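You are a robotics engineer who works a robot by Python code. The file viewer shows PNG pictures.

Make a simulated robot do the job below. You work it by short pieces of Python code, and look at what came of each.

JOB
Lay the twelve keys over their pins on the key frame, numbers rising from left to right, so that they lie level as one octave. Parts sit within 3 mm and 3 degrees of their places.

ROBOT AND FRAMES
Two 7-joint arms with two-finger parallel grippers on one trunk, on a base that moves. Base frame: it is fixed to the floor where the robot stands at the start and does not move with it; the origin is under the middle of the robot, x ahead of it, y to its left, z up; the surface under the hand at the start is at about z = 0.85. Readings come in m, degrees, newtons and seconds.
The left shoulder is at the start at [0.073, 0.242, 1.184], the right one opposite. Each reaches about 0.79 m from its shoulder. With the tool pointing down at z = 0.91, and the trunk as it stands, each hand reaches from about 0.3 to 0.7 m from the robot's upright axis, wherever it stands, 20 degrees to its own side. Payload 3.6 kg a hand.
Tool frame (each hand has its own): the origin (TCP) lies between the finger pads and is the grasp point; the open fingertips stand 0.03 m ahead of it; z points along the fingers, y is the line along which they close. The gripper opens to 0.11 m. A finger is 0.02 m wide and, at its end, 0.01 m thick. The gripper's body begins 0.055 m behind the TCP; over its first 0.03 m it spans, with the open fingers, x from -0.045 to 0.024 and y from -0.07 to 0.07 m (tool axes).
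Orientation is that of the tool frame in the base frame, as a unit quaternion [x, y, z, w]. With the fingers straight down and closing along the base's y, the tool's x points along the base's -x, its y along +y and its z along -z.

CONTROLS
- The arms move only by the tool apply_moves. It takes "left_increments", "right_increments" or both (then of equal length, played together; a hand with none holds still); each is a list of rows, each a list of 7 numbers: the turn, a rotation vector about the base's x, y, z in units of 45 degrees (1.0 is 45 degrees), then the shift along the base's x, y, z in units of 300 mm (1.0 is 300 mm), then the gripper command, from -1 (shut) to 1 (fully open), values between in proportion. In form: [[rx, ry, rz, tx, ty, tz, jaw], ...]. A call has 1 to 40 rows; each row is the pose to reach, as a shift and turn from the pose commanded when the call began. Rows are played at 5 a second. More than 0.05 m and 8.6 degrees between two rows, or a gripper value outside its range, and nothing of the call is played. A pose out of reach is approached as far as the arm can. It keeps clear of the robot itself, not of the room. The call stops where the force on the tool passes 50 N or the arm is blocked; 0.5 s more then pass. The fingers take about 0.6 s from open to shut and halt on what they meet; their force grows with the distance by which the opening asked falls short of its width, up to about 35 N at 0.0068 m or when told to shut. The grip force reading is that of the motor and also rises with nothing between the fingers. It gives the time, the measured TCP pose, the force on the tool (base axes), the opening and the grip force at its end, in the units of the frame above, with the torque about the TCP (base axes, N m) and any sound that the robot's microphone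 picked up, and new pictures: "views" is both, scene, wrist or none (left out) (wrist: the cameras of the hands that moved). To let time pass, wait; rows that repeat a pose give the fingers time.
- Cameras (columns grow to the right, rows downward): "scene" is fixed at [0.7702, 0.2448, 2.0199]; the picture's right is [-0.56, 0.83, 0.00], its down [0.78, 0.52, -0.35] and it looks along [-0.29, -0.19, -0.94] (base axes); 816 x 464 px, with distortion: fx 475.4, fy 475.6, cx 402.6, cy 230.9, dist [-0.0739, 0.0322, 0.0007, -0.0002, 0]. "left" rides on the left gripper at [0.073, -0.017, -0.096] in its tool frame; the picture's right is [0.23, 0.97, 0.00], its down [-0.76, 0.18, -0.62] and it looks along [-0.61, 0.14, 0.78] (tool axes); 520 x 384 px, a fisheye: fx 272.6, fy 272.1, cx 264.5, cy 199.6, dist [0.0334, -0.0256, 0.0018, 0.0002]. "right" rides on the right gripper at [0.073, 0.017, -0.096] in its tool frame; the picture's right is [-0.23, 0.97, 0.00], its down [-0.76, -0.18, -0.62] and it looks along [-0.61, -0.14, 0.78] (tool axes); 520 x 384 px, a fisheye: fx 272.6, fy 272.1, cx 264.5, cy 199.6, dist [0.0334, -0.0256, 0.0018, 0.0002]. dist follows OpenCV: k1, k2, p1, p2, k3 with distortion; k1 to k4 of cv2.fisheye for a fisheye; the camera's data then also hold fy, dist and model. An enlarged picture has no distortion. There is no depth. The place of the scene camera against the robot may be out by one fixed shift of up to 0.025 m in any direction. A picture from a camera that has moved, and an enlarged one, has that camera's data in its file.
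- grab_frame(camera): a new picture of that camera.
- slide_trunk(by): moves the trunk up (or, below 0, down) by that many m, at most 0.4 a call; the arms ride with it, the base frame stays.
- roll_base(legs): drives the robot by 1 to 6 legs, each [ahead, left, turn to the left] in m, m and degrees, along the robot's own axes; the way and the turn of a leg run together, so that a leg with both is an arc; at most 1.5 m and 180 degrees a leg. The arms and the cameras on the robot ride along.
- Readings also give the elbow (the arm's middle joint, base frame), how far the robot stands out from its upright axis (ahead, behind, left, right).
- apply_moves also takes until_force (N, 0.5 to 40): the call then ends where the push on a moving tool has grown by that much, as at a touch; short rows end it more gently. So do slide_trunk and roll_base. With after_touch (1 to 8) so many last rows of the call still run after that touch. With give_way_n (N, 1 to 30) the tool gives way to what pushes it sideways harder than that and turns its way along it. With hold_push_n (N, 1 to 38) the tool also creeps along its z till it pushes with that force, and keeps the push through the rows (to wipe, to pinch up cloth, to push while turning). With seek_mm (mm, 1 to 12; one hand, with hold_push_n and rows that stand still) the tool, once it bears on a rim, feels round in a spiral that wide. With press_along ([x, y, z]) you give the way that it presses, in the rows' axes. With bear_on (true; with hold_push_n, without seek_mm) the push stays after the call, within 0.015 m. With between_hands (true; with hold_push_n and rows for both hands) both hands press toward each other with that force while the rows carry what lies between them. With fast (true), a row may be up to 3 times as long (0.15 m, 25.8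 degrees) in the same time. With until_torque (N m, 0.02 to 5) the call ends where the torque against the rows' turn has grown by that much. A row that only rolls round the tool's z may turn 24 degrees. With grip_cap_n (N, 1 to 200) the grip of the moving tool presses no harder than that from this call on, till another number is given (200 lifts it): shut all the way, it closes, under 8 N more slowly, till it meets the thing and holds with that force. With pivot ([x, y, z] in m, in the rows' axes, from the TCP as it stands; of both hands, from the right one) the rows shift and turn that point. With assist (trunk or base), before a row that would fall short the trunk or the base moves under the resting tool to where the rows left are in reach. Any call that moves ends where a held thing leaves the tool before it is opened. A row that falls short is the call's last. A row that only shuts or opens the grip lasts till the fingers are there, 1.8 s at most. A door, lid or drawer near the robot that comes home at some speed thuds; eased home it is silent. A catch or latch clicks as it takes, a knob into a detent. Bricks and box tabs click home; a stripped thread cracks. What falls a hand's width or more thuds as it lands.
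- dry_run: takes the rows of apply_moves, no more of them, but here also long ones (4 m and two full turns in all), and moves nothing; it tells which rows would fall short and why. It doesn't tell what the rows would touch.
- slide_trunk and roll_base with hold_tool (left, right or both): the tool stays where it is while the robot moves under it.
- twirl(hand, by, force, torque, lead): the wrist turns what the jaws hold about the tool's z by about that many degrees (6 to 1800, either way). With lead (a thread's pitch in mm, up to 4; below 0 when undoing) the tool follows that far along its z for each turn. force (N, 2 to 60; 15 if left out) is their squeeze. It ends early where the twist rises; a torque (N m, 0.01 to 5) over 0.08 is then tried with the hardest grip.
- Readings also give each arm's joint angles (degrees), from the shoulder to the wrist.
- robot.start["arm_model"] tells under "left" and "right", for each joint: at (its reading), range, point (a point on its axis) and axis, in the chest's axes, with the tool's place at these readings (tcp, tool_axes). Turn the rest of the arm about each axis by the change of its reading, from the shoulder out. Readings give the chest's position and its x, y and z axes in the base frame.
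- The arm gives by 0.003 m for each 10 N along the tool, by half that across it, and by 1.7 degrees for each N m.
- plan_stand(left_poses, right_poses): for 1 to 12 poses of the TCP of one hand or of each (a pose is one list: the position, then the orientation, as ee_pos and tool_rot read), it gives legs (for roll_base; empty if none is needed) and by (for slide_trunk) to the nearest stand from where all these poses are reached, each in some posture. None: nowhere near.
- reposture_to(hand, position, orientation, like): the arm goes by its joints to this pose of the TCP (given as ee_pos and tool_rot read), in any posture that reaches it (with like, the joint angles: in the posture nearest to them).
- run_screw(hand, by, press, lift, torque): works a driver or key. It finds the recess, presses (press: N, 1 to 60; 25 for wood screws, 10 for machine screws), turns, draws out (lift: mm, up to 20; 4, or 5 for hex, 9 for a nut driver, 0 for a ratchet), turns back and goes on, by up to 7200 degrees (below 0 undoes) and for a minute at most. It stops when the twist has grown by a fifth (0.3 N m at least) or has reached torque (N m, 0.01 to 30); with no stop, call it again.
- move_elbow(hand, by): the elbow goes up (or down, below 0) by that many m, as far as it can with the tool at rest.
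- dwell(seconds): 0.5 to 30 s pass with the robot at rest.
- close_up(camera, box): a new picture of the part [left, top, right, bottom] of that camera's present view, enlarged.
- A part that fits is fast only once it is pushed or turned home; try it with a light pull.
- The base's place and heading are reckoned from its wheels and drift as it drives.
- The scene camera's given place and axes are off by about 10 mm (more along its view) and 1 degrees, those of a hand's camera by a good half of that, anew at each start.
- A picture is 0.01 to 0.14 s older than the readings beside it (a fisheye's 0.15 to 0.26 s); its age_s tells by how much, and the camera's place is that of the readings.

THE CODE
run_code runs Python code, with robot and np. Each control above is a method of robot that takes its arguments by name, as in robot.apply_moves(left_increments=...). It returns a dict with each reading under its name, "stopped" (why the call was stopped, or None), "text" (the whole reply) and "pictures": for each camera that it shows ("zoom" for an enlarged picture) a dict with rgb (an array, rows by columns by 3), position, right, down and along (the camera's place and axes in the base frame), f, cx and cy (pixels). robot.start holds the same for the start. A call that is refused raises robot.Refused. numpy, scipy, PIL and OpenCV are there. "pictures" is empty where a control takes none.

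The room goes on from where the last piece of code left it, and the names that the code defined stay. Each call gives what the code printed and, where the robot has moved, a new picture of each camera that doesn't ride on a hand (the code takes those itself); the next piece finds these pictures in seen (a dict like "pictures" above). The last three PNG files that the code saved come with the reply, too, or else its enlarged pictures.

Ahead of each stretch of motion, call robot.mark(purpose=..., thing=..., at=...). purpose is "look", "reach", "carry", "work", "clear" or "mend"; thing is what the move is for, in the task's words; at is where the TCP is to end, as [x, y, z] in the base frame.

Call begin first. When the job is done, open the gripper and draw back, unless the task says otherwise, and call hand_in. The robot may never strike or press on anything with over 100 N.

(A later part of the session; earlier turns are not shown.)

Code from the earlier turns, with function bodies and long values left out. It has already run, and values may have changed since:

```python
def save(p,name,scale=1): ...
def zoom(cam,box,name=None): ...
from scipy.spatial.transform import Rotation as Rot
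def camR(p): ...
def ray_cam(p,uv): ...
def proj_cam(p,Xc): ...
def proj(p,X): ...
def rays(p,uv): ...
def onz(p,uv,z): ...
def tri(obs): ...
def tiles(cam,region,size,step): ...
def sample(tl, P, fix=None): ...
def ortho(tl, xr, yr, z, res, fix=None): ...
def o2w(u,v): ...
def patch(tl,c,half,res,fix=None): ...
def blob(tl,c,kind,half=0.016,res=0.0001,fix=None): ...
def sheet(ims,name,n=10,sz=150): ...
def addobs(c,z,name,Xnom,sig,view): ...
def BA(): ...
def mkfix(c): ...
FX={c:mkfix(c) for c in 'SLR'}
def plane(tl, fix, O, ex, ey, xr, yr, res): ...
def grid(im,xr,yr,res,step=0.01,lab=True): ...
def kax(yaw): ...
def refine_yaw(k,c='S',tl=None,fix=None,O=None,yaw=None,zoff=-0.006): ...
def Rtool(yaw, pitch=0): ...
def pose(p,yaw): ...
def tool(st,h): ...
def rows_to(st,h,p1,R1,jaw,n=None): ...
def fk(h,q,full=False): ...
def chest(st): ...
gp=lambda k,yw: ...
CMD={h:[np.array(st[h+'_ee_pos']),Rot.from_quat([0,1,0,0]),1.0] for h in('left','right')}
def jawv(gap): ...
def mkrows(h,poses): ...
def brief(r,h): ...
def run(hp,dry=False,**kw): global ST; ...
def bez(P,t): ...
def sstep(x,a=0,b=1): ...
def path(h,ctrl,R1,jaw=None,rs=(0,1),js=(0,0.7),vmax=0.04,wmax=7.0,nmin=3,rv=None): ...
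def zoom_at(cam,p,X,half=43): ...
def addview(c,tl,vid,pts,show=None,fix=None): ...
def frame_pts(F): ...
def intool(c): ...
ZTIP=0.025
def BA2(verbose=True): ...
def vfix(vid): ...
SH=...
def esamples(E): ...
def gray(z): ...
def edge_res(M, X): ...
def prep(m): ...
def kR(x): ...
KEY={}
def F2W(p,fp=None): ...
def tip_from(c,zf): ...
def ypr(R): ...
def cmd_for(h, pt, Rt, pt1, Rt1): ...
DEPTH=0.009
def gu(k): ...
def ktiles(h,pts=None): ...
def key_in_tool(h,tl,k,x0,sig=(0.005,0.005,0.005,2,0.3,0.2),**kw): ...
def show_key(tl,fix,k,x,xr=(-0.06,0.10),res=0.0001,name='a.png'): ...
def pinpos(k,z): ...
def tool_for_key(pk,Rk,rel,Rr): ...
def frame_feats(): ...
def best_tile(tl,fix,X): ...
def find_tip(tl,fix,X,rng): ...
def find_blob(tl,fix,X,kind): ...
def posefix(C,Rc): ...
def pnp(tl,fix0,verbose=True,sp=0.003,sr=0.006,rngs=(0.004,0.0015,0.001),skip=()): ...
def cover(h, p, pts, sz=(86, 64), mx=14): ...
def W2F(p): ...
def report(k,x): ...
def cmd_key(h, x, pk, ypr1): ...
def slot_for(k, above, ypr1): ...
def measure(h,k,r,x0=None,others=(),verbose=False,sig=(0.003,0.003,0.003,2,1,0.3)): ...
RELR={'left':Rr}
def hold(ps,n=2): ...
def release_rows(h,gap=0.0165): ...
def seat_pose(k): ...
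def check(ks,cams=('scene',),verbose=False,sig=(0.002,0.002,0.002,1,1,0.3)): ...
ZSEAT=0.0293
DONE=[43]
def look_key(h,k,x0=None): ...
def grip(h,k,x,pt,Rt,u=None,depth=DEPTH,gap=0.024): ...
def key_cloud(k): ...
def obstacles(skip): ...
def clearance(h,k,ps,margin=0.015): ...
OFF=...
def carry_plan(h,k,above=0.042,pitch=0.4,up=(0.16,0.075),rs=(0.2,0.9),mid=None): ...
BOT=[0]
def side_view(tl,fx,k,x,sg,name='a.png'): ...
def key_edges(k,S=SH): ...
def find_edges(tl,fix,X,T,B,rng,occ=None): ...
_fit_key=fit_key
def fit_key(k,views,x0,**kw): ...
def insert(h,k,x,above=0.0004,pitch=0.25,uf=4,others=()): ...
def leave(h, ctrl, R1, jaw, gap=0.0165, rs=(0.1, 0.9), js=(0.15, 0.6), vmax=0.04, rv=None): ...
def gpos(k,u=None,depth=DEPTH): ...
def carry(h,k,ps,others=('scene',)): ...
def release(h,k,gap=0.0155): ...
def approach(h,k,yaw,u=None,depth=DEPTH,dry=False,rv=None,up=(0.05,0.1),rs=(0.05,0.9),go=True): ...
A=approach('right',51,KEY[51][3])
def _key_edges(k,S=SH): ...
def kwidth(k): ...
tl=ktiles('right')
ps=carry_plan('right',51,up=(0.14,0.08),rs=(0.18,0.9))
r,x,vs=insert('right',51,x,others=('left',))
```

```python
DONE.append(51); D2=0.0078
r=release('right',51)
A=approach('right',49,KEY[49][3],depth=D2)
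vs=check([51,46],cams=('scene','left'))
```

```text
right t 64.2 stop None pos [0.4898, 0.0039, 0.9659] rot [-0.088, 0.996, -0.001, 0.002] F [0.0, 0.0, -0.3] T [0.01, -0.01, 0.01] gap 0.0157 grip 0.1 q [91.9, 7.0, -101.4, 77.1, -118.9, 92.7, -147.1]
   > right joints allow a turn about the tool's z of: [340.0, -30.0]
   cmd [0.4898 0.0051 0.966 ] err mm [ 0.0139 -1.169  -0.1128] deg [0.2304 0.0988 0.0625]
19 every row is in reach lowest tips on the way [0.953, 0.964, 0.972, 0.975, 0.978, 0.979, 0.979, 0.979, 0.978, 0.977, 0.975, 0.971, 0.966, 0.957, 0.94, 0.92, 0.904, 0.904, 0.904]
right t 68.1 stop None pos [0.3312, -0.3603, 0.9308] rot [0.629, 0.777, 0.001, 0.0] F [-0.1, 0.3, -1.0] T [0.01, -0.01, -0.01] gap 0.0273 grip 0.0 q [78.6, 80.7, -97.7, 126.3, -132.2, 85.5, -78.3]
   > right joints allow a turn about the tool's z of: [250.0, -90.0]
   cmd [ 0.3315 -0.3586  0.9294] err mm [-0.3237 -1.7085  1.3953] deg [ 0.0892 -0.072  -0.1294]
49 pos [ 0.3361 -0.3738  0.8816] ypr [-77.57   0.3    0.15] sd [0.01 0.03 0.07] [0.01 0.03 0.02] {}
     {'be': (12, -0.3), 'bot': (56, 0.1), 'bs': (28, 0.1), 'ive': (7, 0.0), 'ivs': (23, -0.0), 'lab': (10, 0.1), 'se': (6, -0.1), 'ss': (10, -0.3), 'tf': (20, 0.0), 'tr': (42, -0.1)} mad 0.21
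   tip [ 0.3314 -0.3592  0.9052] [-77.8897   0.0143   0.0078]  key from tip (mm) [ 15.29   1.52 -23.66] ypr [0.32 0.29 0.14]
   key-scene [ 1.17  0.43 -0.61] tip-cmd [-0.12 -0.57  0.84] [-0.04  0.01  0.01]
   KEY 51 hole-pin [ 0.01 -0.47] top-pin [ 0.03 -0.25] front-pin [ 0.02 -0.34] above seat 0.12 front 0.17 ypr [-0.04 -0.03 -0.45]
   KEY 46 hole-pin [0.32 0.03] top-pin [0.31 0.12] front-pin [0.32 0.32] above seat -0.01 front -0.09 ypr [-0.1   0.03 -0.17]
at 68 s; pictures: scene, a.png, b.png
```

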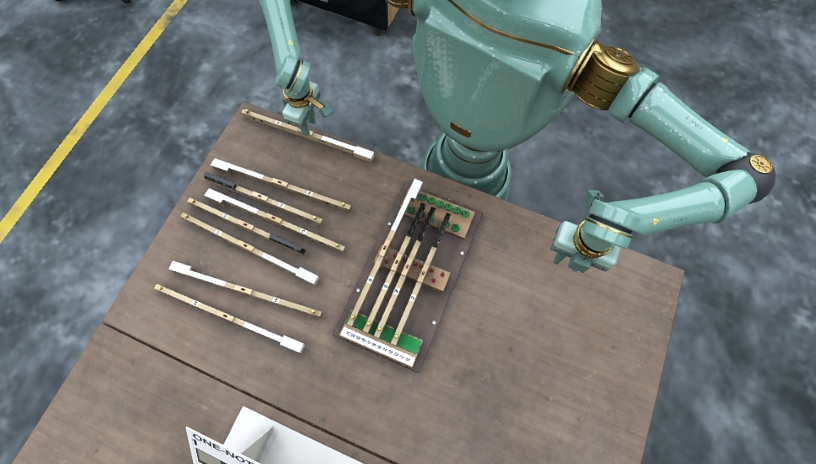

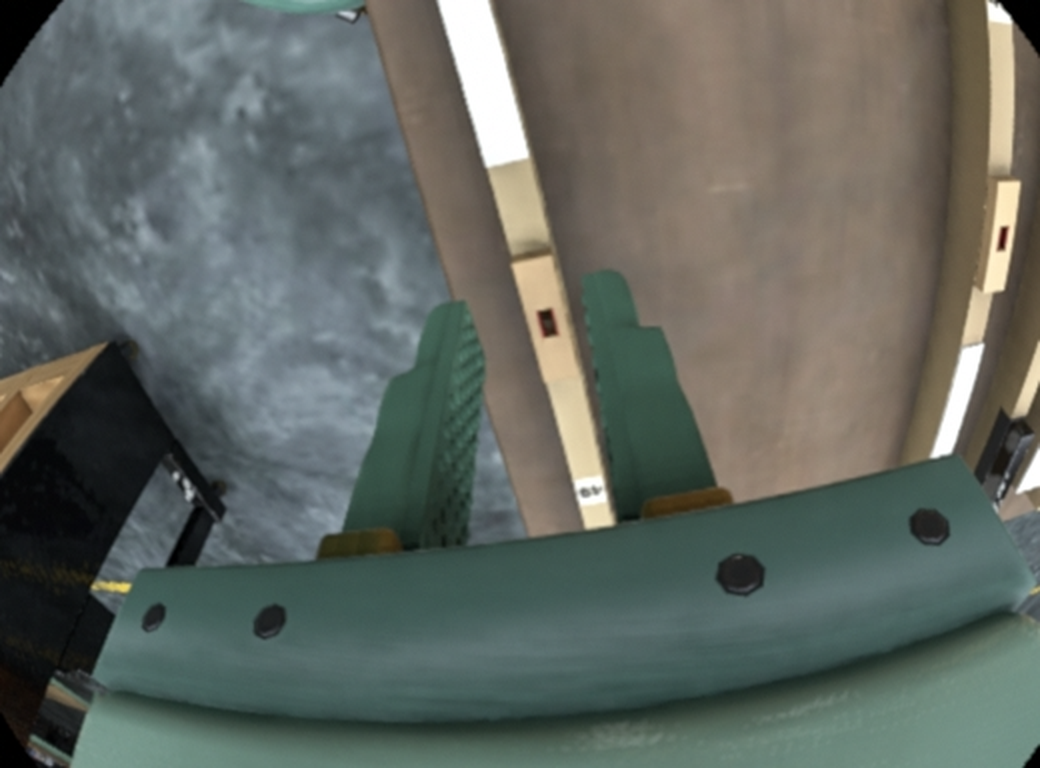

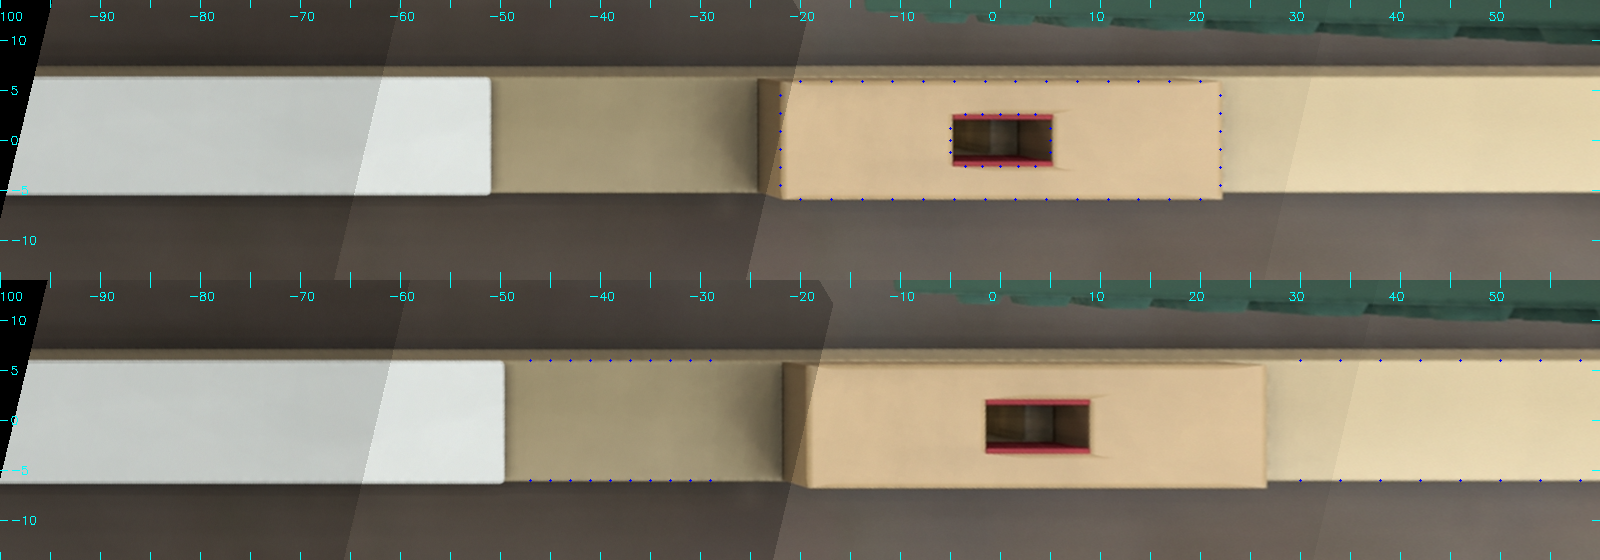

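```python
r,x2=grip('right',49,*A,depth=D2)
e=RELR['right'].as_euler('ZYX',degrees=True); RELR['right']=Rot.from_euler('ZYX',[e[0],0.0,e[2]],degrees=True)
OFF['right']=(np.array([-0.0006,-0.0002,0.0003]),Rot.identity())
ps=carry_plan('right',49,up=(0.14,0.09),rs=(0.2,0.88))
```

```text
step [  1.28   0.96 -31.54] 0.17
right t 70.4 stop None pos [0.3321, -0.3582, 0.8981] rot [0.626, 0.779, 0.0, -0.002] F [0.1, -0.4, 0.3] T [0.07, 0.05, 0.0] gap 0.0113 grip 34.8 q [74.5, 78.0, -99.2, 122.9, -133.8, 80.3, -76.0]
   > right joints allow a turn about the tool's z of: [250.0, -100.0]
   cmd [ 0.3328 -0.3576  0.8979] err mm [-0.7072 -0.564   0.2321] deg [0.1438 0.1786 0.117 ]
49 pos [ 0.3365 -0.3747  0.8821] ypr [-77.73  -0.02   0.02] sd [0.01 0.02 0.05] [0.01 0.05 0.02] {}
     {'be': (8, 0.4), 'bot': (30, -0.0), 'bs': (11, 0.1), 'ive': (7, 0.1), 'ivs': (23, 0.1), 'se': (3, 2.8), 'ss': (6, -0.3), 'tf': (20, 0.1), 'tr': (6, -0.4)} mad 0.11
   tip [ 0.3331 -0.3584  0.8727] [-77.452    0.0041  -0.1276]  key from tip (mm) [16.62 -0.21  9.47] ypr [-0.28 -0.02  0.14]
clear mm [ 14  39  69  90 105 113 119  96  99 102 104  98  99  99  99  97  64  47  35  19   6   6   6] axis dist 0.257
23 every row is in reach
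at 70 s; pictures: scene, a.png
```

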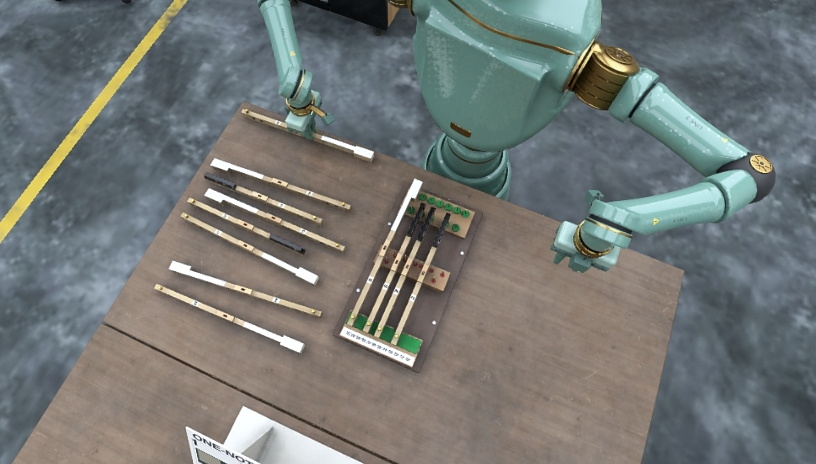

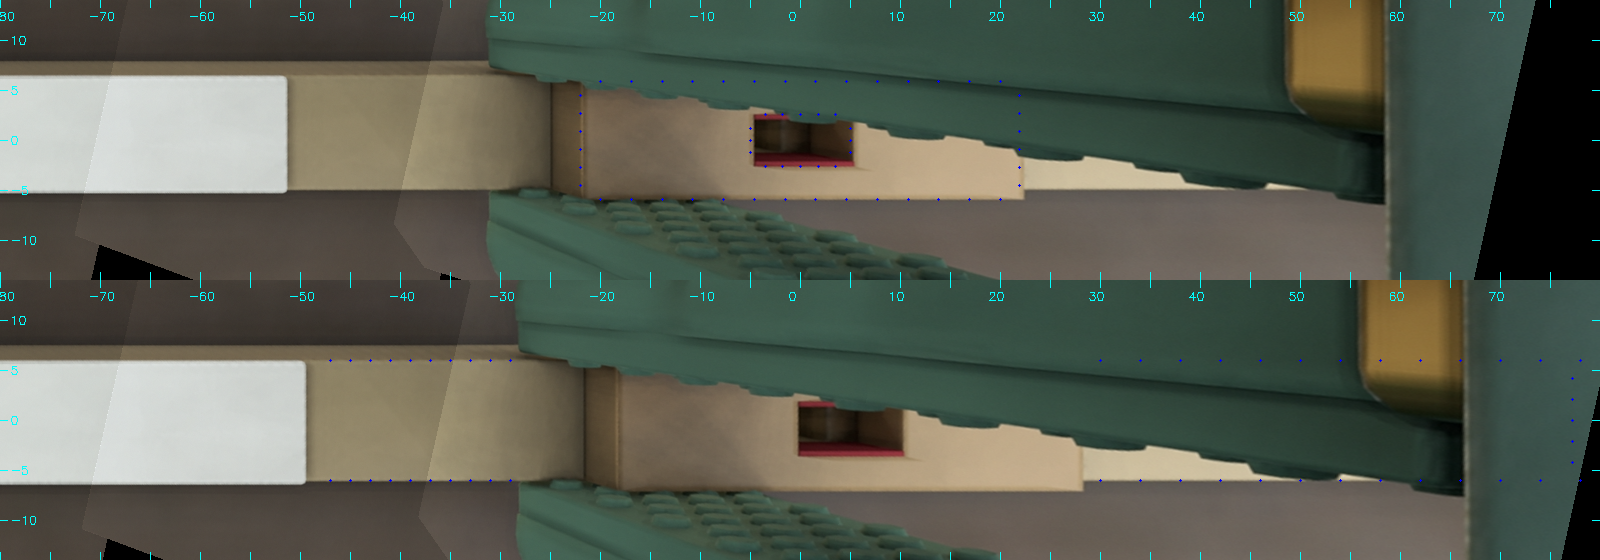

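```python
NEAR=[0]
def key_edges(k,S=SH):
    E=[e for e in _key_edges(k,S) if not (e[0]=='be' and NEAR[0]*e[1][0]>0)]; h=(kwidth(k)+S['w'])/2
    E=[(e[0],e[1],e[2],6,e[4]) if e[0]=='se' else e for e in E]
    if BOT[0]: E+=[('bot',(-0.12,BOT[0]*h,-0.0281),(0.12,BOT[0]*h,-0.0281),90,(0,-2*BOT[0],0))]
    return E
def fit_key(k,views,x0,**kw):
    z=views[0][1](views[0][0][0]); v=kR(x0).inv().apply(z['position']-np.array(x0[:3])); near=np.linalg.norm(v)<0.22
    BOT[0]=int(np.sign(v[1])) if (near and abs(v[1])>0.01) else 0; NEAR[0]=int(np.sign(v[0])) if near else 0
    return _fit_key(k,views,x0,**kw)
tl=ktiles('right'); x2,rel,Rr=key_in_tool('right',tl,49,x2,sig=(0.005,0.005,0.005,2,0.5,0.2))
_=key_in_tool('right',tl,49,x2,sig=(0.005,0.005,0.005,2,0.5,0.2),free=('w',))
r,x,vs=carry('right',49,ps,others=('scene','left'))
xx=fit_key(49,vs,x,sig=(0.003,0.003,0.003,2,1,0.4),free=('w','wb','wi','iv','sl')); report(49,xx)
```

```text
49 pos [ 0.3366 -0.3746  0.8827] ypr [-77.68   0.27  -0.06] sd [0.01 0.02 0.04] [0.01 0.06 0.02] {}
     {'bot': (29, -0.1), 'bs': (11, -0.1), 'ive': (7, -0.1), 'ivs': (23, -0.1), 'se': (12, 0.2), 'ss': (6, -0.3), 'tf': (20, -0.1), 'tr': (6, -0.5)} mad 0.16
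   tip [ 0.3331 -0.3584  0.8727] [-77.452    0.0041  -0.1276]  key from tip (mm) [16.54 -0.13  9.98] ypr [-0.23  0.26  0.06]
49 pos [ 0.3366 -0.3744  0.8829] ypr [-77.74  -0.11  -0.06] sd [0.01 0.04 0.06] [0.02 0.11 0.02] {'w': -0.05}
     {'bot': (30, -0.0), 'bs': (11, 0.1), 'ive': (7, 0.0), 'ivs': (23, -0.0), 'se': (12, 0.1), 'ss': (6, -0.2), 'tf': (20, 0.1), 'tr': (6, -0.3)} mad 0.1
   tip [ 0.3331 -0.3584  0.8727] [-77.452    0.0041  -0.1276]  key from tip (mm) [16.4  -0.11 10.18] ypr [-0.29 -0.12  0.07]
right t 75.1 stop None pos [0.4844, 0.0319, 0.9795] rot [-0.09, 0.996, 0.0, 0.002] F [0.2, 0.7, -0.7] T [-0.01, 0.03, -0.01] gap 0.0113 grip 34.9 q [92.6, 3.0, -100.0, 74.9, -119.1, 94.9, -146.8]
   > right joints allow a turn about the tool's z of: [340.0, -30.0]
   cmd [0.4842 0.0313 0.9792] err mm [0.1842 0.5887 0.2857] deg [ 0.093   0.191  -0.1816]
pnp shift [1.7  0.76 0.83] [0.02 0.14 0.03] sd [0.17 0.15 0.15] [0.05 0.04 0.03] r40:0.06 r41:0.17 r44:0.08 r47:0.11 b0:0.00 b2:0.01 t40:0.11 t41:0.05 t42:0.00 t43:0.08 t44:0.02 t45:0.02 t46:0.03 t47:0.09 t50:0.30
   KEY 49 hole-pin [-0.51  0.97] top-pin [-0.72  0.88] front-pin [-0.51  0.63] above seat 41.84 front 40.53 ypr [0.11 0.42 0.17]
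   KEY 49 hole-pin [-0.15  0.94] top-pin [-0.24  0.82] front-pin [-0.15  0.6 ] above seat 41.19 front 40.65 ypr [0.11 0.18 0.25]
   tip [0.4832 0.0318 0.9539] tip-cmd [-1.16  0.56 -0.32] [ 0.02 -0.21  0.22] in hand [16.96 -0.21  9.34] [-0.19 -0.02  0.18]
49 pos [0.4999 0.0347 0.9633] ypr [10.35  0.19  0.14] sd [0.02 0.01 0.02] [0.01 0.01 0.03] {'w': 0.08, 'wb': -0.16, 'wi': 0.15, 'iv': -50.29, 'sl': 4.98}
     {'be': (8, -0.1), 'bot': (30, -0.1), 'bs': (22, -0.0), 'front': (6, 0.2), 'ive': (17, 0.2), 'ivs': (45, 0.2), 'lab': (20, 0.1), 'rear': (9, -0.1), 'se': (18, 0.1), 'ss': (8, -1.0), 'tf': (26, -0.1), 'tr': (145, 0.0)} mad 0.2
   KEY 49 hole-pin [-0.13  0.92] top-pin [-0.22  0.85] front-pin [-0.13  0.56] above seat 41.18 front 40.60 ypr [0.12 0.19 0.14]
at 75 s; pictures: scene, a.png
```

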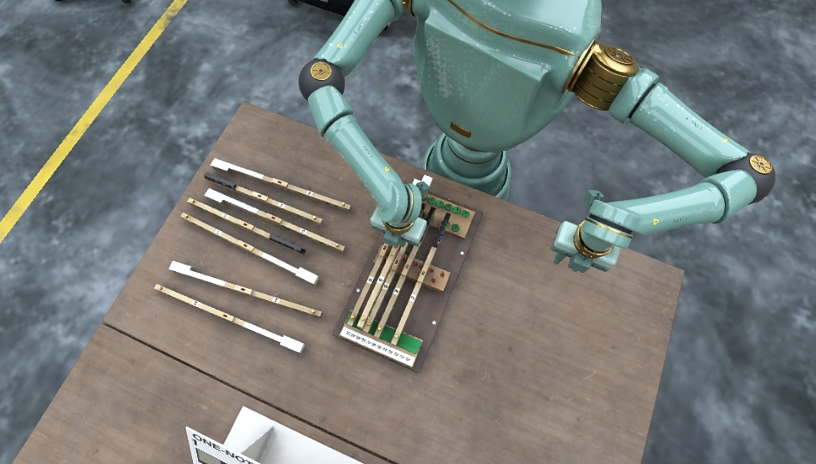

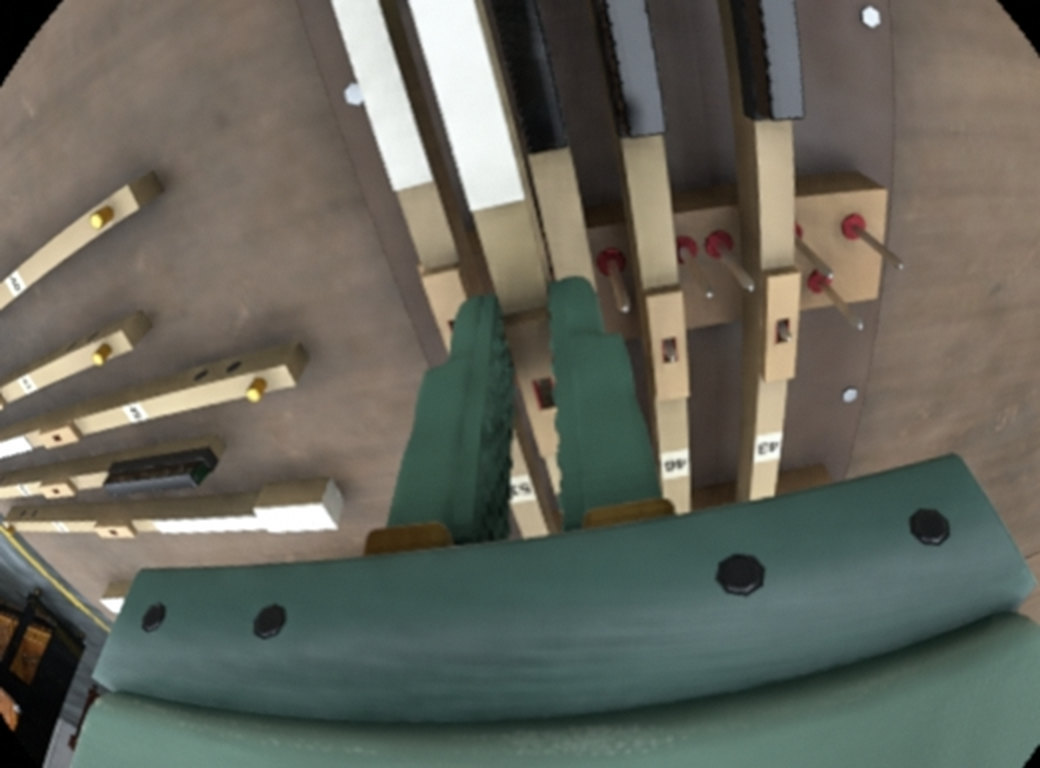

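```python
SH.update(iv=-0.0501,w=0.00006)
r,x,vs=insert('right',49,x,above=0.0043,pitch=0.4,others=('scene','left'))
```

```text
step [  0.11  -0.71 -36.96] [-0.11  0.22 -0.25]
right t 77.8 stop None pos [0.484, 0.0302, 0.9437] rot [-0.092, 0.996, -0.001, 0.006] F [-1.1, 0.3, -1.8] T [0.02, 0.03, 0.02] gap 0.0113 grip 34.9 q [88.9, 2.4, -101.8, 73.3, -120.9, 91.1, -145.4]
   > right joints allow a turn about the tool's z of: [340.0, -30.0]
   cmd [0.4843 0.0306 0.9423] err mm [-0.324  -0.3987  1.4434] deg [ 0.2234 -0.0123  0.1587]
pnp shift [ 0.89 -0.16 -0.6 ] [ 0.09  0.06 -0.04] sd [0.15 0.12 0.13] [0.04 0.04 0.03] r40:0.03 r44:0.09 r47:0.06 b0:0.06 b2:0.09 t40:0.11 t41:0.15 t42:0.07 t43:0.07 t44:0.01 t45:0.04 t46:0.03 t47:0.02 t50:0.17
   KEY 49 hole-pin [1.56 0.38] top-pin [ 0.49 -0.43] front-pin [ 1.68 -0.7 ] above seat 3.74 front -3.00 ypr [0.35 2.2  1.64]
   KEY 49 hole-pin [0.14 0.18] top-pin [-0.2  -0.23] front-pin [0.15 0.16] above seat 4.73 front 2.61 ypr [0.01 0.69 0.85]
   tip [0.4841 0.0309 0.9165] tip-cmd [-0.51  0.37 -0.73] [0.04 0.21 0.27] in hand [16.43 -0.14 10.07] [-0.2  -0.14  0.98]
at 78 s; pictures: scene, a.png
```

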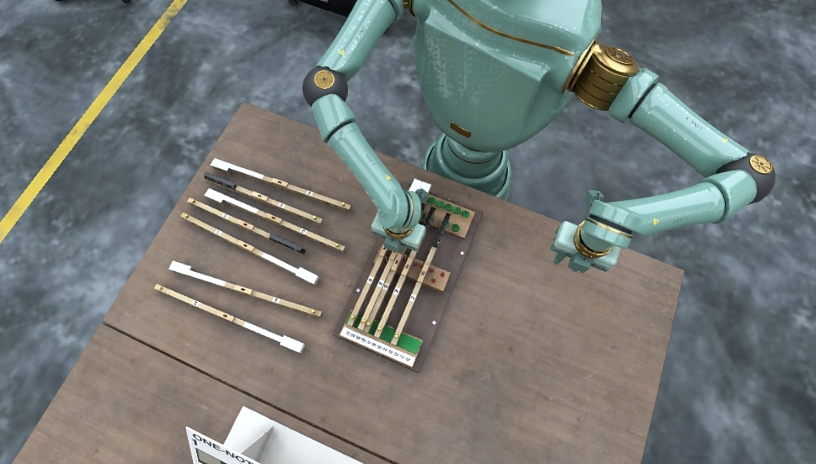

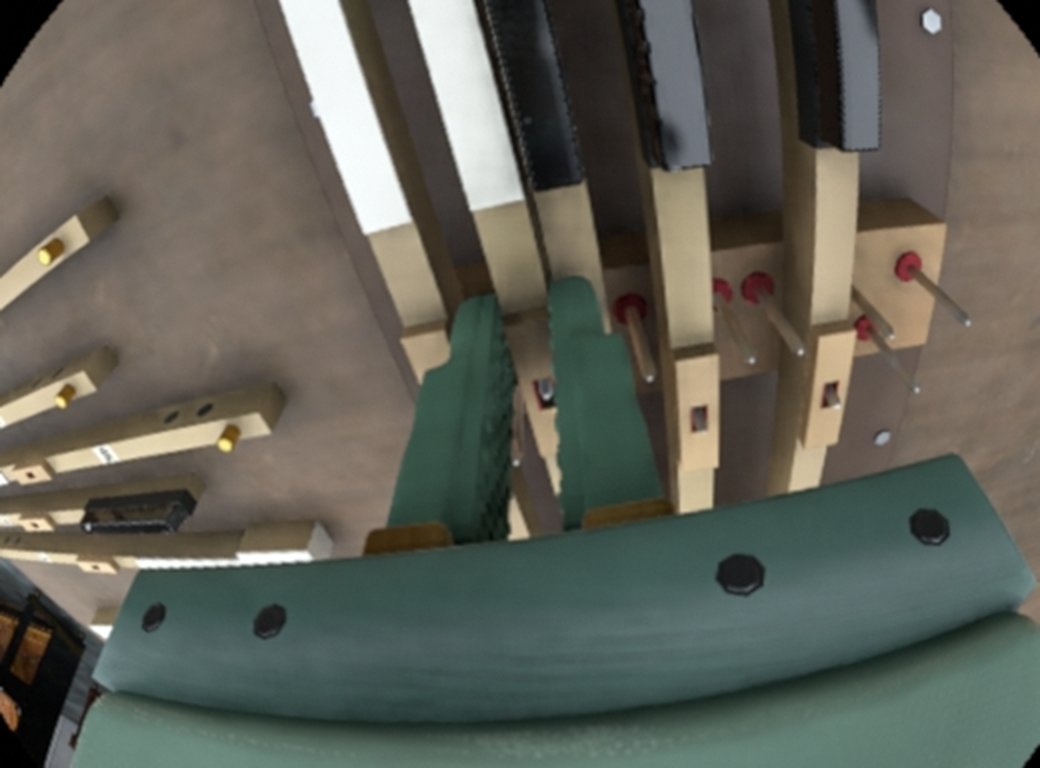

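```python
DONE.append(49)
def hold(ps,n=3): return ps+[ps[-1]]*n
r=release('right',49)
def place_pos(k,above,u=None): return F2W(pinpos(k,ZSEAT+above)+[gu(k) if u is None else u,0,-DEPTH+ZTIP])
def seq(items,T=None):
    out=[]
    for p,yw in items:
        p=np.array(p,float)
        if T is not None: p=np.r_[Rot.from_euler('z',-T[2],degrees=True).apply(p-[T[0],T[1],0])[:2],p[2]]; yw=yw-T[2]
        out.append((p,Rtool(yw),0.0))
    return out
def dry_abs(h,items,T=None):
    # rows as rotation vectors about z, unwrapped
    p0,R0,_=CMD[h]; y0=ypr(R0)[0]; rows=[]
    for (p,_,_),(_,yw) in zip(seq(items,T),items):
        rows.append([0,0,float((yw-(T[2] if T is not None else 0)-y0)/45)]+list(map(float,(p-p0)/0.3))+[0])
    return robot.dry_run(**{h+'_increments':rows})['text']
up=np.array([0,0,0.11])
for k in(40,45,41):
    yw=KEY[k][3]-180
    print(k,dry_abs('right',[(gpos(k)+up,yw),(gpos(k),yw),(gpos(k)+up,yw),(place_pos(k,0.09),-169.8),(place_pos(k,0),-169.8)]))
```

```text
right t 79.3 stop None pos [0.4849, 0.0294, 0.9709] rot [-0.091, 0.996, -0.001, 0.008] F [0.0, 0.3, 0.3] T [-0.01, 0.0, -0.01] gap 0.0155 grip 0.1 q [92.2, 3.1, -100.9, 75.1, -119.3, 93.4, -145.9]
   > right joints allow a turn about the tool's z of: [340.0, -30.0]
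   cmd [0.4843 0.0306 0.9703] err mm [ 0.576  -1.1987  0.6434] deg [ 0.2448 -0.2408  0.0453]
40 every row is in reach
45 every row is in reach
41 right hand would fall short: row 4, 5 (row 4: joint 2 at its end (1 is at the shoulder); short by 0.021 m and 4.0 degrees; the last pose is in reach with the trunk moved by -0.2 m; with assist the robot looks for a place from which the rows are in reach)
at 79 s; pictures: scene
```

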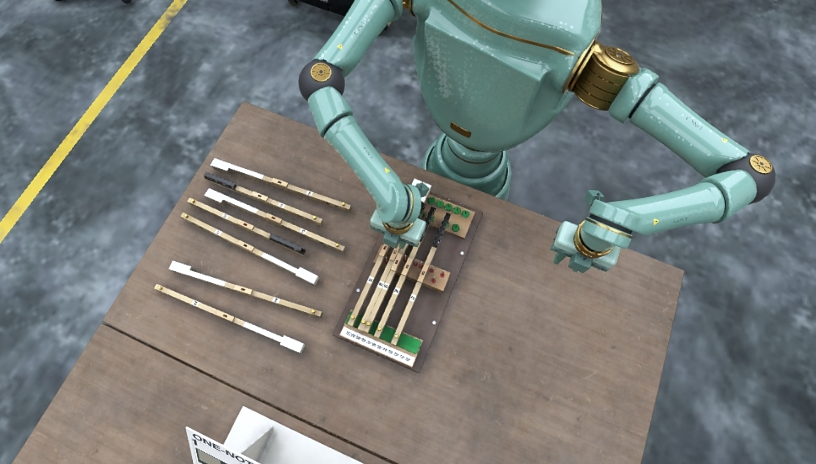

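```python
vs=check([49],cams=('scene','left'))
def trip(k,py,fy_):
    return [(gpos(k)+up,py),(gpos(k),py),(gpos(k)+up,py),((gpos(k)+place_pos(k,0))/2+up,(py+fy_)/2),(place_pos(k,0.09),fy_),(place_pos(k,0),fy_),(place_pos(k,0.07),fy_)]
for T in[(0.075,-0.075,60),(0.075,-0.05,55),(0.09,-0.12,50)]:
    print(T)
    for k in(40,41,50,47,44,42):
        if KEY[k][3]>0: opts=[(KEY[k][3]-180,-169.8)]
        else: opts=[(KEY[k][3],10.2),(KEY[k][3]-180,-169.8)]
        for py,fy_ in opts: print('  ',k,round(py),round(fy_),dry_abs('right',trip(k,py,fy_),T)[:190])
save(np.zeros((8,8,3),np.uint8),'z.png')
```

```text
KEY 49 hole-pin [0.13 0.1 ] top-pin [0.13 0.08] front-pin [0.13 0.35] above seat 0.00 front -0.00 ypr [-0.08  0.    0.04]
(0.075, -0.075, 60)
   40 -77 -170 right hand would fall short: row 1, 2, 3, 4, 5 (row 1: joint 4 at its end (1 is at the shoulder); short by 0.445 m and 88.0 degrees; another posture of the arm reaches the last pose; with as
   41 -79 -170 right hand would fall short: row 1, 2, 3, 4, 5 (row 1: joint 4 at its end (1 is at the shoulder); short by 0.434 m and 87.0 degrees; another posture of the arm reaches the last pose; with as
   50 -81 10 right hand would fall short: row 1, 2, 3 (row 1: joint 4 at its end (1 is at the shoulder); short by 0.435 m and 83.0 degrees; another posture of the arm reaches the last pose; with assist t
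   50 -261 -170 right hand would fall short: row 1 (row 1: joint 4 at its end (1 is at the shoulder); short by 0.426 m and 178.0 degrees; another posture of the arm reaches the last pose; with assist the ro
   47 -83 10 every row is in reach
   47 -263 -170 every row is in reach
   44 -73 -170 every row is in reach
   42 -78 10 every row is in reach
   42 -258 -170 every row is in reach
(0.075, -0.05, 55)
   40 -77 -170 right hand would fall short: row 1, 2, 3, 4, 5 (row 1: joint 4 at its end (1 is at the shoulder); short by 0.433 m and 83.0 degrees; another posture of the arm reaches the last pose; with as
   41 -79 -170 right hand would fall short: row 1, 2, 3, 4 (row 1: joint 4 at its end (1 is at the shoulder); short by 0.412 m and 80.0 degrees; another posture of the arm reaches the last pose; with assis
   50 -81 10 right hand would fall short: row 1 (row 1: joint 4 at its end (1 is at the shoulder); short by 0.379 m and 71.0 degrees; another posture of the arm reaches the last pose; with assist the rob
   50 -261 -170 right hand would fall short: row 1 (row 1: joint 4 at its end (1 is at the shoulder); short by 0.37 m and 155.0 degrees; another posture of the arm reaches the last pose; with assist the rob
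   47 -83 10 every row is in reach
   47 -263 -170 every row is in reach
   44 -73 -170 every row is in reach
   42 -78 10 every row is in reach
   42 -258 -170 every row is in reach
(0.09, -0.12, 50)
   40 -77 -170 right hand would fall short: row 1, 2, 3, 4 (row 1: joint 4 at its end (1 is at the shoulder); short by 0.318 m and 69.0 degrees; another posture of the arm reaches the last pose; with assis
   41 -79 -170 right hand would fall short: row 1, 2, 3, 4 (row 1: joint 4 at its end (1 is at the shoulder); short by 0.282 m and 61.0 degrees; another posture of the arm reaches the last pose; with assis
   50 -81 10 every row is in reach
   50 -261 -170 every row is in reach
   47 -83 10 every row is in reach
   47 -263 -170 every row is in reach
   44 -73 -170 every row is in reach
   42 -78 10 every row is in reach
   42 -258 -170 every row is in reach
at 79 s; pictures: scene, z.png
```

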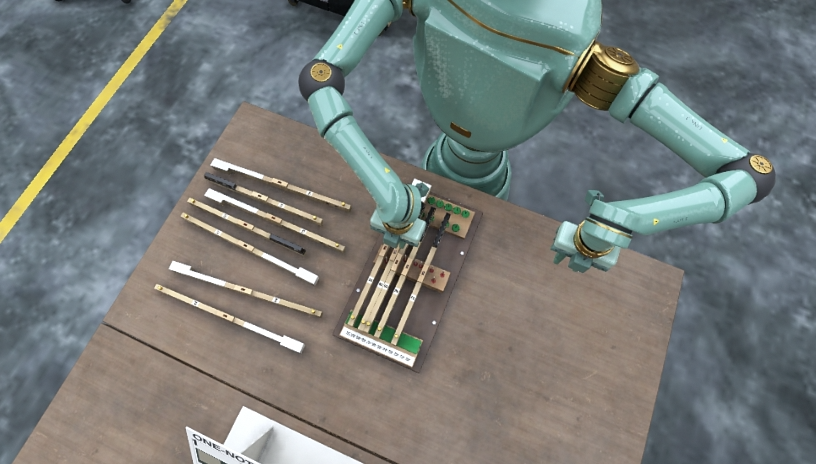

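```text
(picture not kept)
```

```python
def trip(k,py,fy_,y0=None):
    y0=fy_ if y0 is None else y0
    mid=(gpos(k)+place_pos(k,0))/2+up; mid[0]=max(mid[0],0.62)
    return [(place_pos(45,0.09),y0),(mid,(py+y0)/2),(gpos(k)+up,py),(gpos(k),py),(gpos(k)+up,py),(mid,(py+fy_)/2),(place_pos(k,0.09),fy_),(place_pos(k,0),fy_),(place_pos(k,0.07),fy_)]
for T in[(0.075,-0.075,60),(0.075,-0.05,55),(0.09,-0.12,50)]:
    print(T)
    for k in(40,41,50):
        if KEY[k][3]>0: opts=[(KEY[k][3]-180,-169.8)]
        else: opts=[(KEY[k][3],10.2),(KEY[k][3]-180,-169.8)]
        for py,fy_ in opts: print('  ',k,round(py),round(fy_),dry_abs('right',trip(k,py,fy_),T)[:190])
for t in (robot.plan_stand(right_poses=[pose(gpos(k)+d,-80) for k in(42,41) for d in (0*up,up)]+[pose(place_pos(k,a),190) for k in(41,50) for a in(0,0.1)]),): print(t['text'])
save(np.zeros((8,8,3),np.uint8),'z.png')
```

```text
(0.075, -0.075, 60)
   40 -77 -170 every row is in reach
   41 -79 -170 every row is in reach
   50 -81 10 every row is in reach
   50 -261 -170 every row is in reach
(0.075, -0.05, 55)
   40 -77 -170 every row is in reach
   41 -79 -170 every row is in reach
   50 -81 10 every row is in reach
   50 -261 -170 every row is in reach
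(0.09, -0.12, 50)
   40 -77 -170 right hand would fall short: row 3, 4, 5, 6 (row 3: joint 4 at its end (1 is at the shoulder); short by 0.112 m and 19.0 degrees; another posture of the arm reaches the last pose; with assis
   41 -79 -170 every row is in reach
   50 -81 10 every row is in reach
   50 -261 -170 every row is in reach
legs: [[0.075, -0.075, 0.0], [0.0, 0.0, 60.0]]
by: -0.1
at 79 s; pictures: scene, z.png
```

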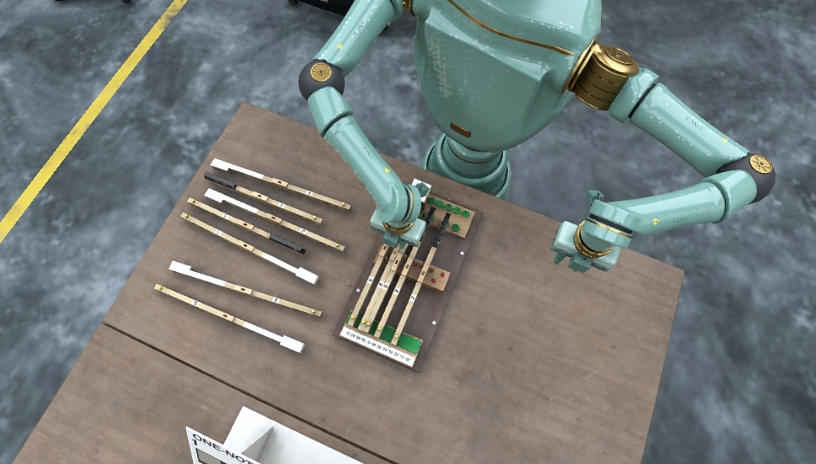

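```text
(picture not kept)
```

```python
print(dry_abs('right',trip(50,-81,10.2)[2:]))
A=approach('right',40,KEY[40][3]-180)
```

```text
right hand would fall short: row 2, 3 (row 2: the arm is stretched; short by 0.057 m and 0.0 degrees; another posture of the arm reaches the last pose; with assist the robot looks for a place from which the rows are in reach)
20 every row is in reach lowest tips on the way [0.957, 0.968, 0.975, 0.978, 0.98, 0.981, 0.981, 0.981, 0.98, 0.978, 0.975, 0.971, 0.966, 0.957, 0.939, 0.918, 0.903, 0.903, 0.903, 0.903]
right t 83.4 stop None pos [0.4997, -0.349, 0.9281] rot [0.622, 0.783, 0.0, 0.001] F [0.0, 0.4, -0.2] T [0.02, 0.03, 0.03] gap 0.0276 grip 0.1 q [81.9, 54.7, -93.2, 87.3, -123.9, 89.7, -95.8]
   > right joints allow a turn about the tool's z of: [290.0, -80.0]
   cmd [ 0.501  -0.3496  0.9282] err mm [-1.2722  0.6383 -0.1052] deg [-0.0712 -0.0898 -0.036 ]
40 pos [ 0.499  -0.3318  0.8824] ypr [103.39  -0.25  -0.12] sd [0.01 0.04 0.1 ] [0.01 0.06 0.02] {}
     {'be': (6, 0.2), 'bot': (57, 0.1), 'bs': (28, -0.2), 'ive': (7, -0.2), 'ivs': (42, -0.3), 'se': (12, 0.1), 'ss': (10, -0.1), 'tf': (20, 0.0), 'tr': (19, 0.2)} mad 0.21
   tip [ 0.5019 -0.3475  0.9031] [-76.8153   0.1478   0.1124]  key from tip (mm) [-16.02   0.75 -20.64] ypr [-179.79   -0.11   -0.01]
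   key-scene [1.69 2.3  0.2 ] tip-cmd [ 0.89  2.14 -0.12] [0.07 0.15 0.11]
at 83 s; pictures: scene, a.png, b.png
```

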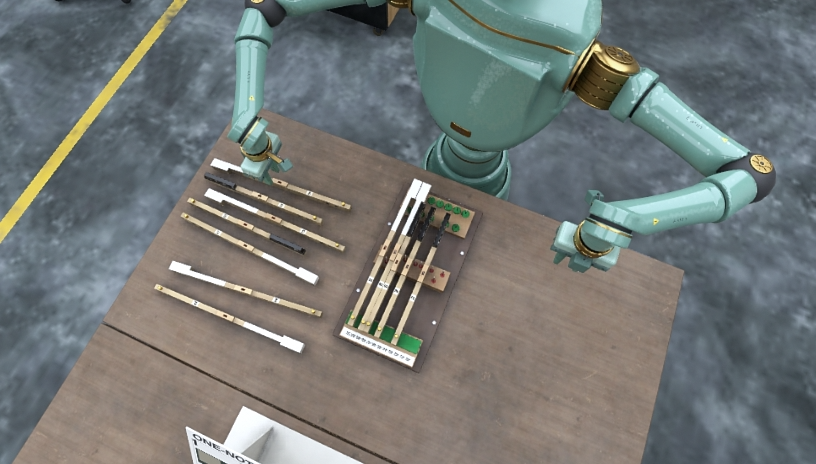

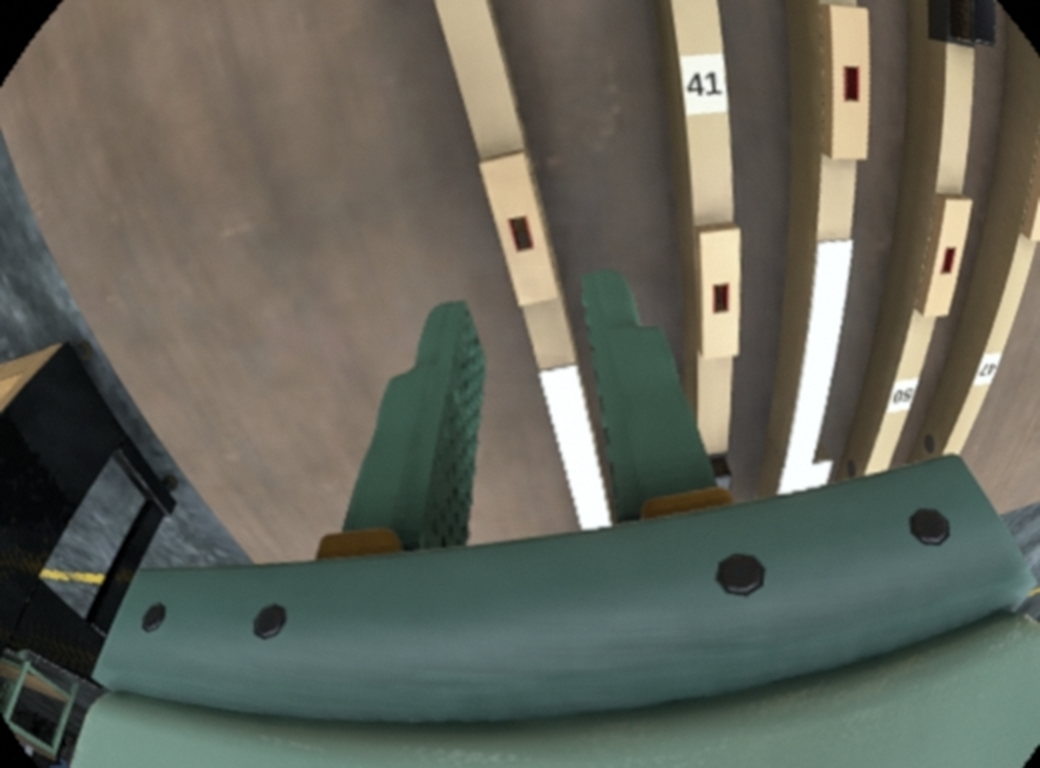

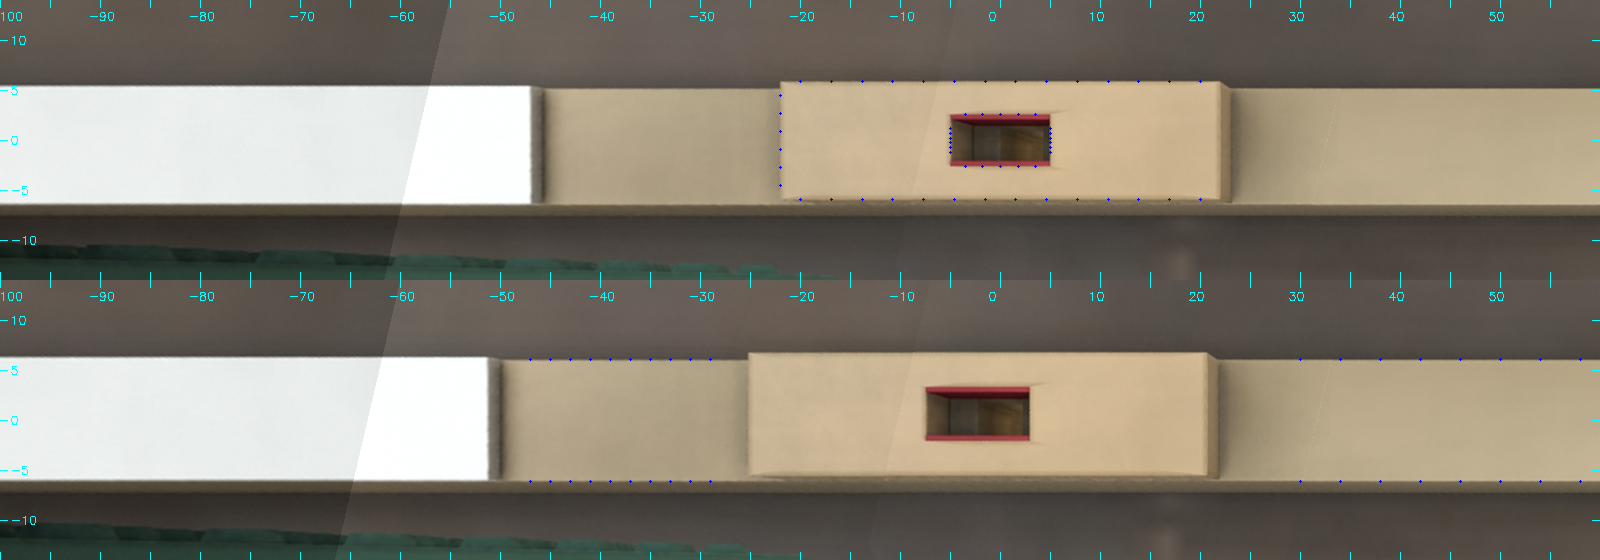

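```python
r,x2=grip('right',40,*A,depth=0.0085)
e=RELR['right'].as_euler('ZYX',degrees=True); RELR['right']=Rot.from_euler('ZYX',[e[0],0.1,e[2]],degrees=True)
ps=carry_plan('right',40,up=(0.14,0.08),rs=(0.15,0.88))
```

```text
step [  0.86   0.13 -29.11] 0.05
right t 85.8 stop None pos [0.5021, -0.3514, 0.8989] rot [0.622, 0.783, 0.0, -0.001] F [-1.1, -0.2, 0.8] T [0.04, 0.01, 0.02] gap 0.0116 grip 35.1 q [78.5, 53.1, -93.2, 84.1, -123.7, 85.9, -95.5]
   > right joints allow a turn about the tool's z of: [290.0, -80.0]
   cmd [ 0.5018 -0.3495  0.8991] err mm [ 0.2645 -1.8909 -0.1933] deg [ 0.0712  0.0898 -0.0909]
40 pos [ 0.4974 -0.3348  0.8819] ypr [103.22   0.47  -0.  ] sd [0.01 0.04 0.07] [0.01 0.08 0.02] {}
     {'be': (5, -0.4), 'bot': (29, 0.0), 'bs': (20, 0.1), 'ivs': (7, 0.3), 'se': (12, 0.0), 'ss': (10, -0.3), 'tf': (10, 0.2), 'tr': (18, -0.0)} mad 0.14
   tip [ 0.5014 -0.3513  0.874 ] [-76.8099   0.1708  -0.076 ]  key from tip (mm) [-16.95  -0.17   8.  ] ypr [-179.97    0.64   -0.08]
clear mm [ 13  38  67  87 100 109  39  44  55  61  63  65  66  62  54  53  51  47  41  32  18   6   6   6   6] axis dist 0.291
25 every row is in reach
at 86 s; pictures: scene, a.png
```

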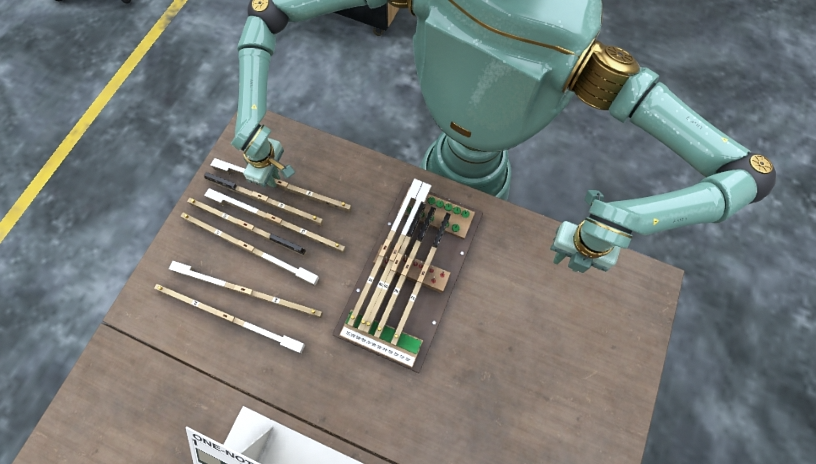

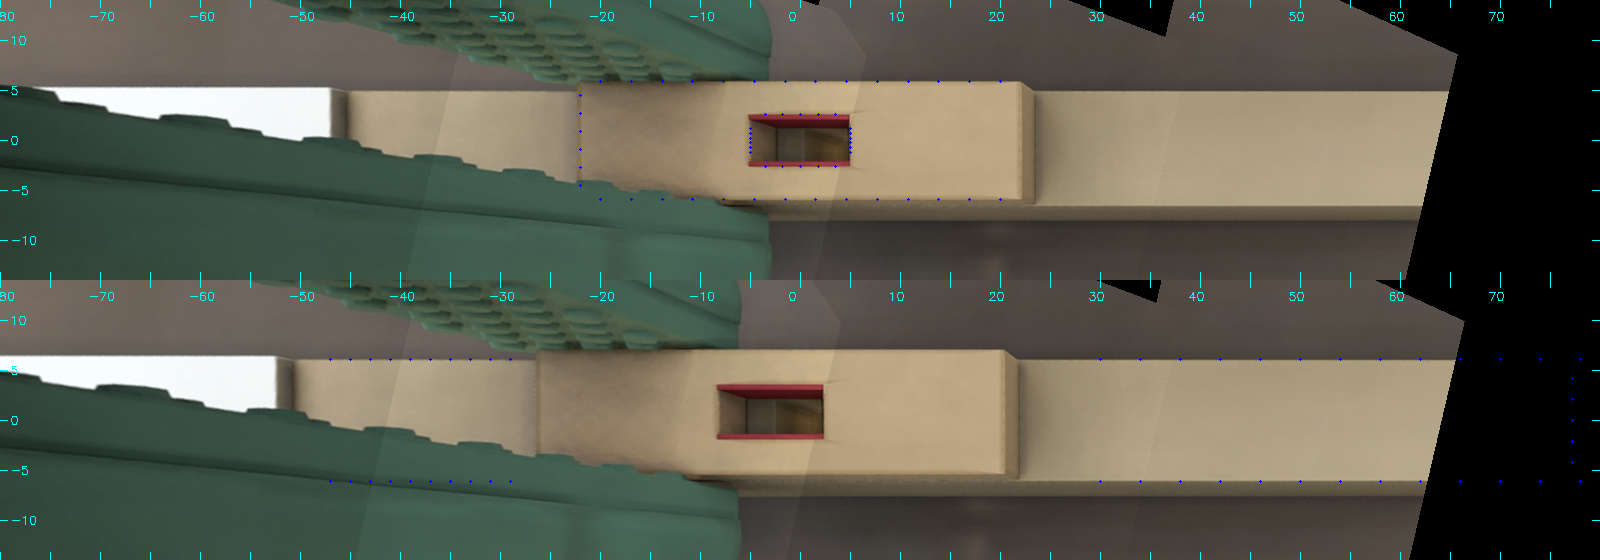

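```python
r,x,vs=carry('right',40,ps,others=('scene','left'))
xx=fit_key(40,vs,x,sig=(0.003,0.003,0.003,2,1,0.4)); report(40,xx)
show_key(*vs[0],40,xx,xr=(-0.08,0.08),name='b.png')
```

```text
right t 90.9 stop None pos [0.4623, 0.1518, 0.9819] rot [0.996, 0.091, 0.004, -0.002] F [-0.7, -0.3, -1.0] T [-0.02, 0.01, -0.02] gap 0.0116 grip 35.0 q [82.5, -19.8, -85.0, 50.1, -140.3, 107.8, 24.5]
   > right joints allow a turn about the tool's z of: [150.0, -200.0]
   cmd [0.4619 0.1531 0.9807] err mm [ 0.4346 -1.2592  1.2447] deg [0.1001 0.0413 0.2384]
pnp shift [-0.61  1.4   0.22] [-0.07 -0.17  0.05] sd [0.37 0.33 0.28] [0.12 0.13 0.05] r41:0.14 r42:0.07 r45:0.11 g45:1.65 t41:0.11 t42:0.10 t43:0.03 t44:0.02 t45:0.03 t46:0.08 t47:0.05 t48:0.05 t49:0.06 t50:0.12 t51:0.10
   KEY 40 hole-pin [ 0.2  -0.12] top-pin [ 0.08 -0.15] front-pin [ 0.24 -1.57] above seat 42.54 front 41.77 ypr [0.47 0.25 0.06]
   KEY 40 hole-pin [-0.06 -0.11] top-pin [-0.27 -0.2 ] front-pin [-0.02 -1.38] above seat 42.73 front 41.41 ypr [0.41 0.42 0.16]
   tip [0.4616 0.1528 0.9561] tip-cmd [-0.5  -0.34  0.47] [ 0.36  0.11 -0.08] in hand [-16.79  -0.04   8.6 ] [-179.92    0.03    0.  ]
40 pos [0.478  0.1559 0.9648] ypr [10.64  0.42  0.17] sd [0.01 0.01 0.01] [0.01 0.01 0.02] {}
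     {'be': (1, 1.4), 'bot': (22, -0.1), 'bs': (42, 0.2), 'front': (12, -0.2), 'ive': (10, 0.2), 'ivs': (55, -0.2), 'lab': (20, -0.1), 'rear': (10, -0.6), 'se': (21, 0.3), 'ss': (23, 0.1), 'tf': (25, -0.1), 'tr': (138, -0.0)} mad 0.33
   KEY 40 hole-pin [-0.06 -0.11] top-pin [-0.27 -0.2 ] front-pin [-0.02 -1.38] above seat 42.73 front 41.41 ypr [0.41 0.42 0.17]
at 91 s; pictures: scene, a.png, b.png
```

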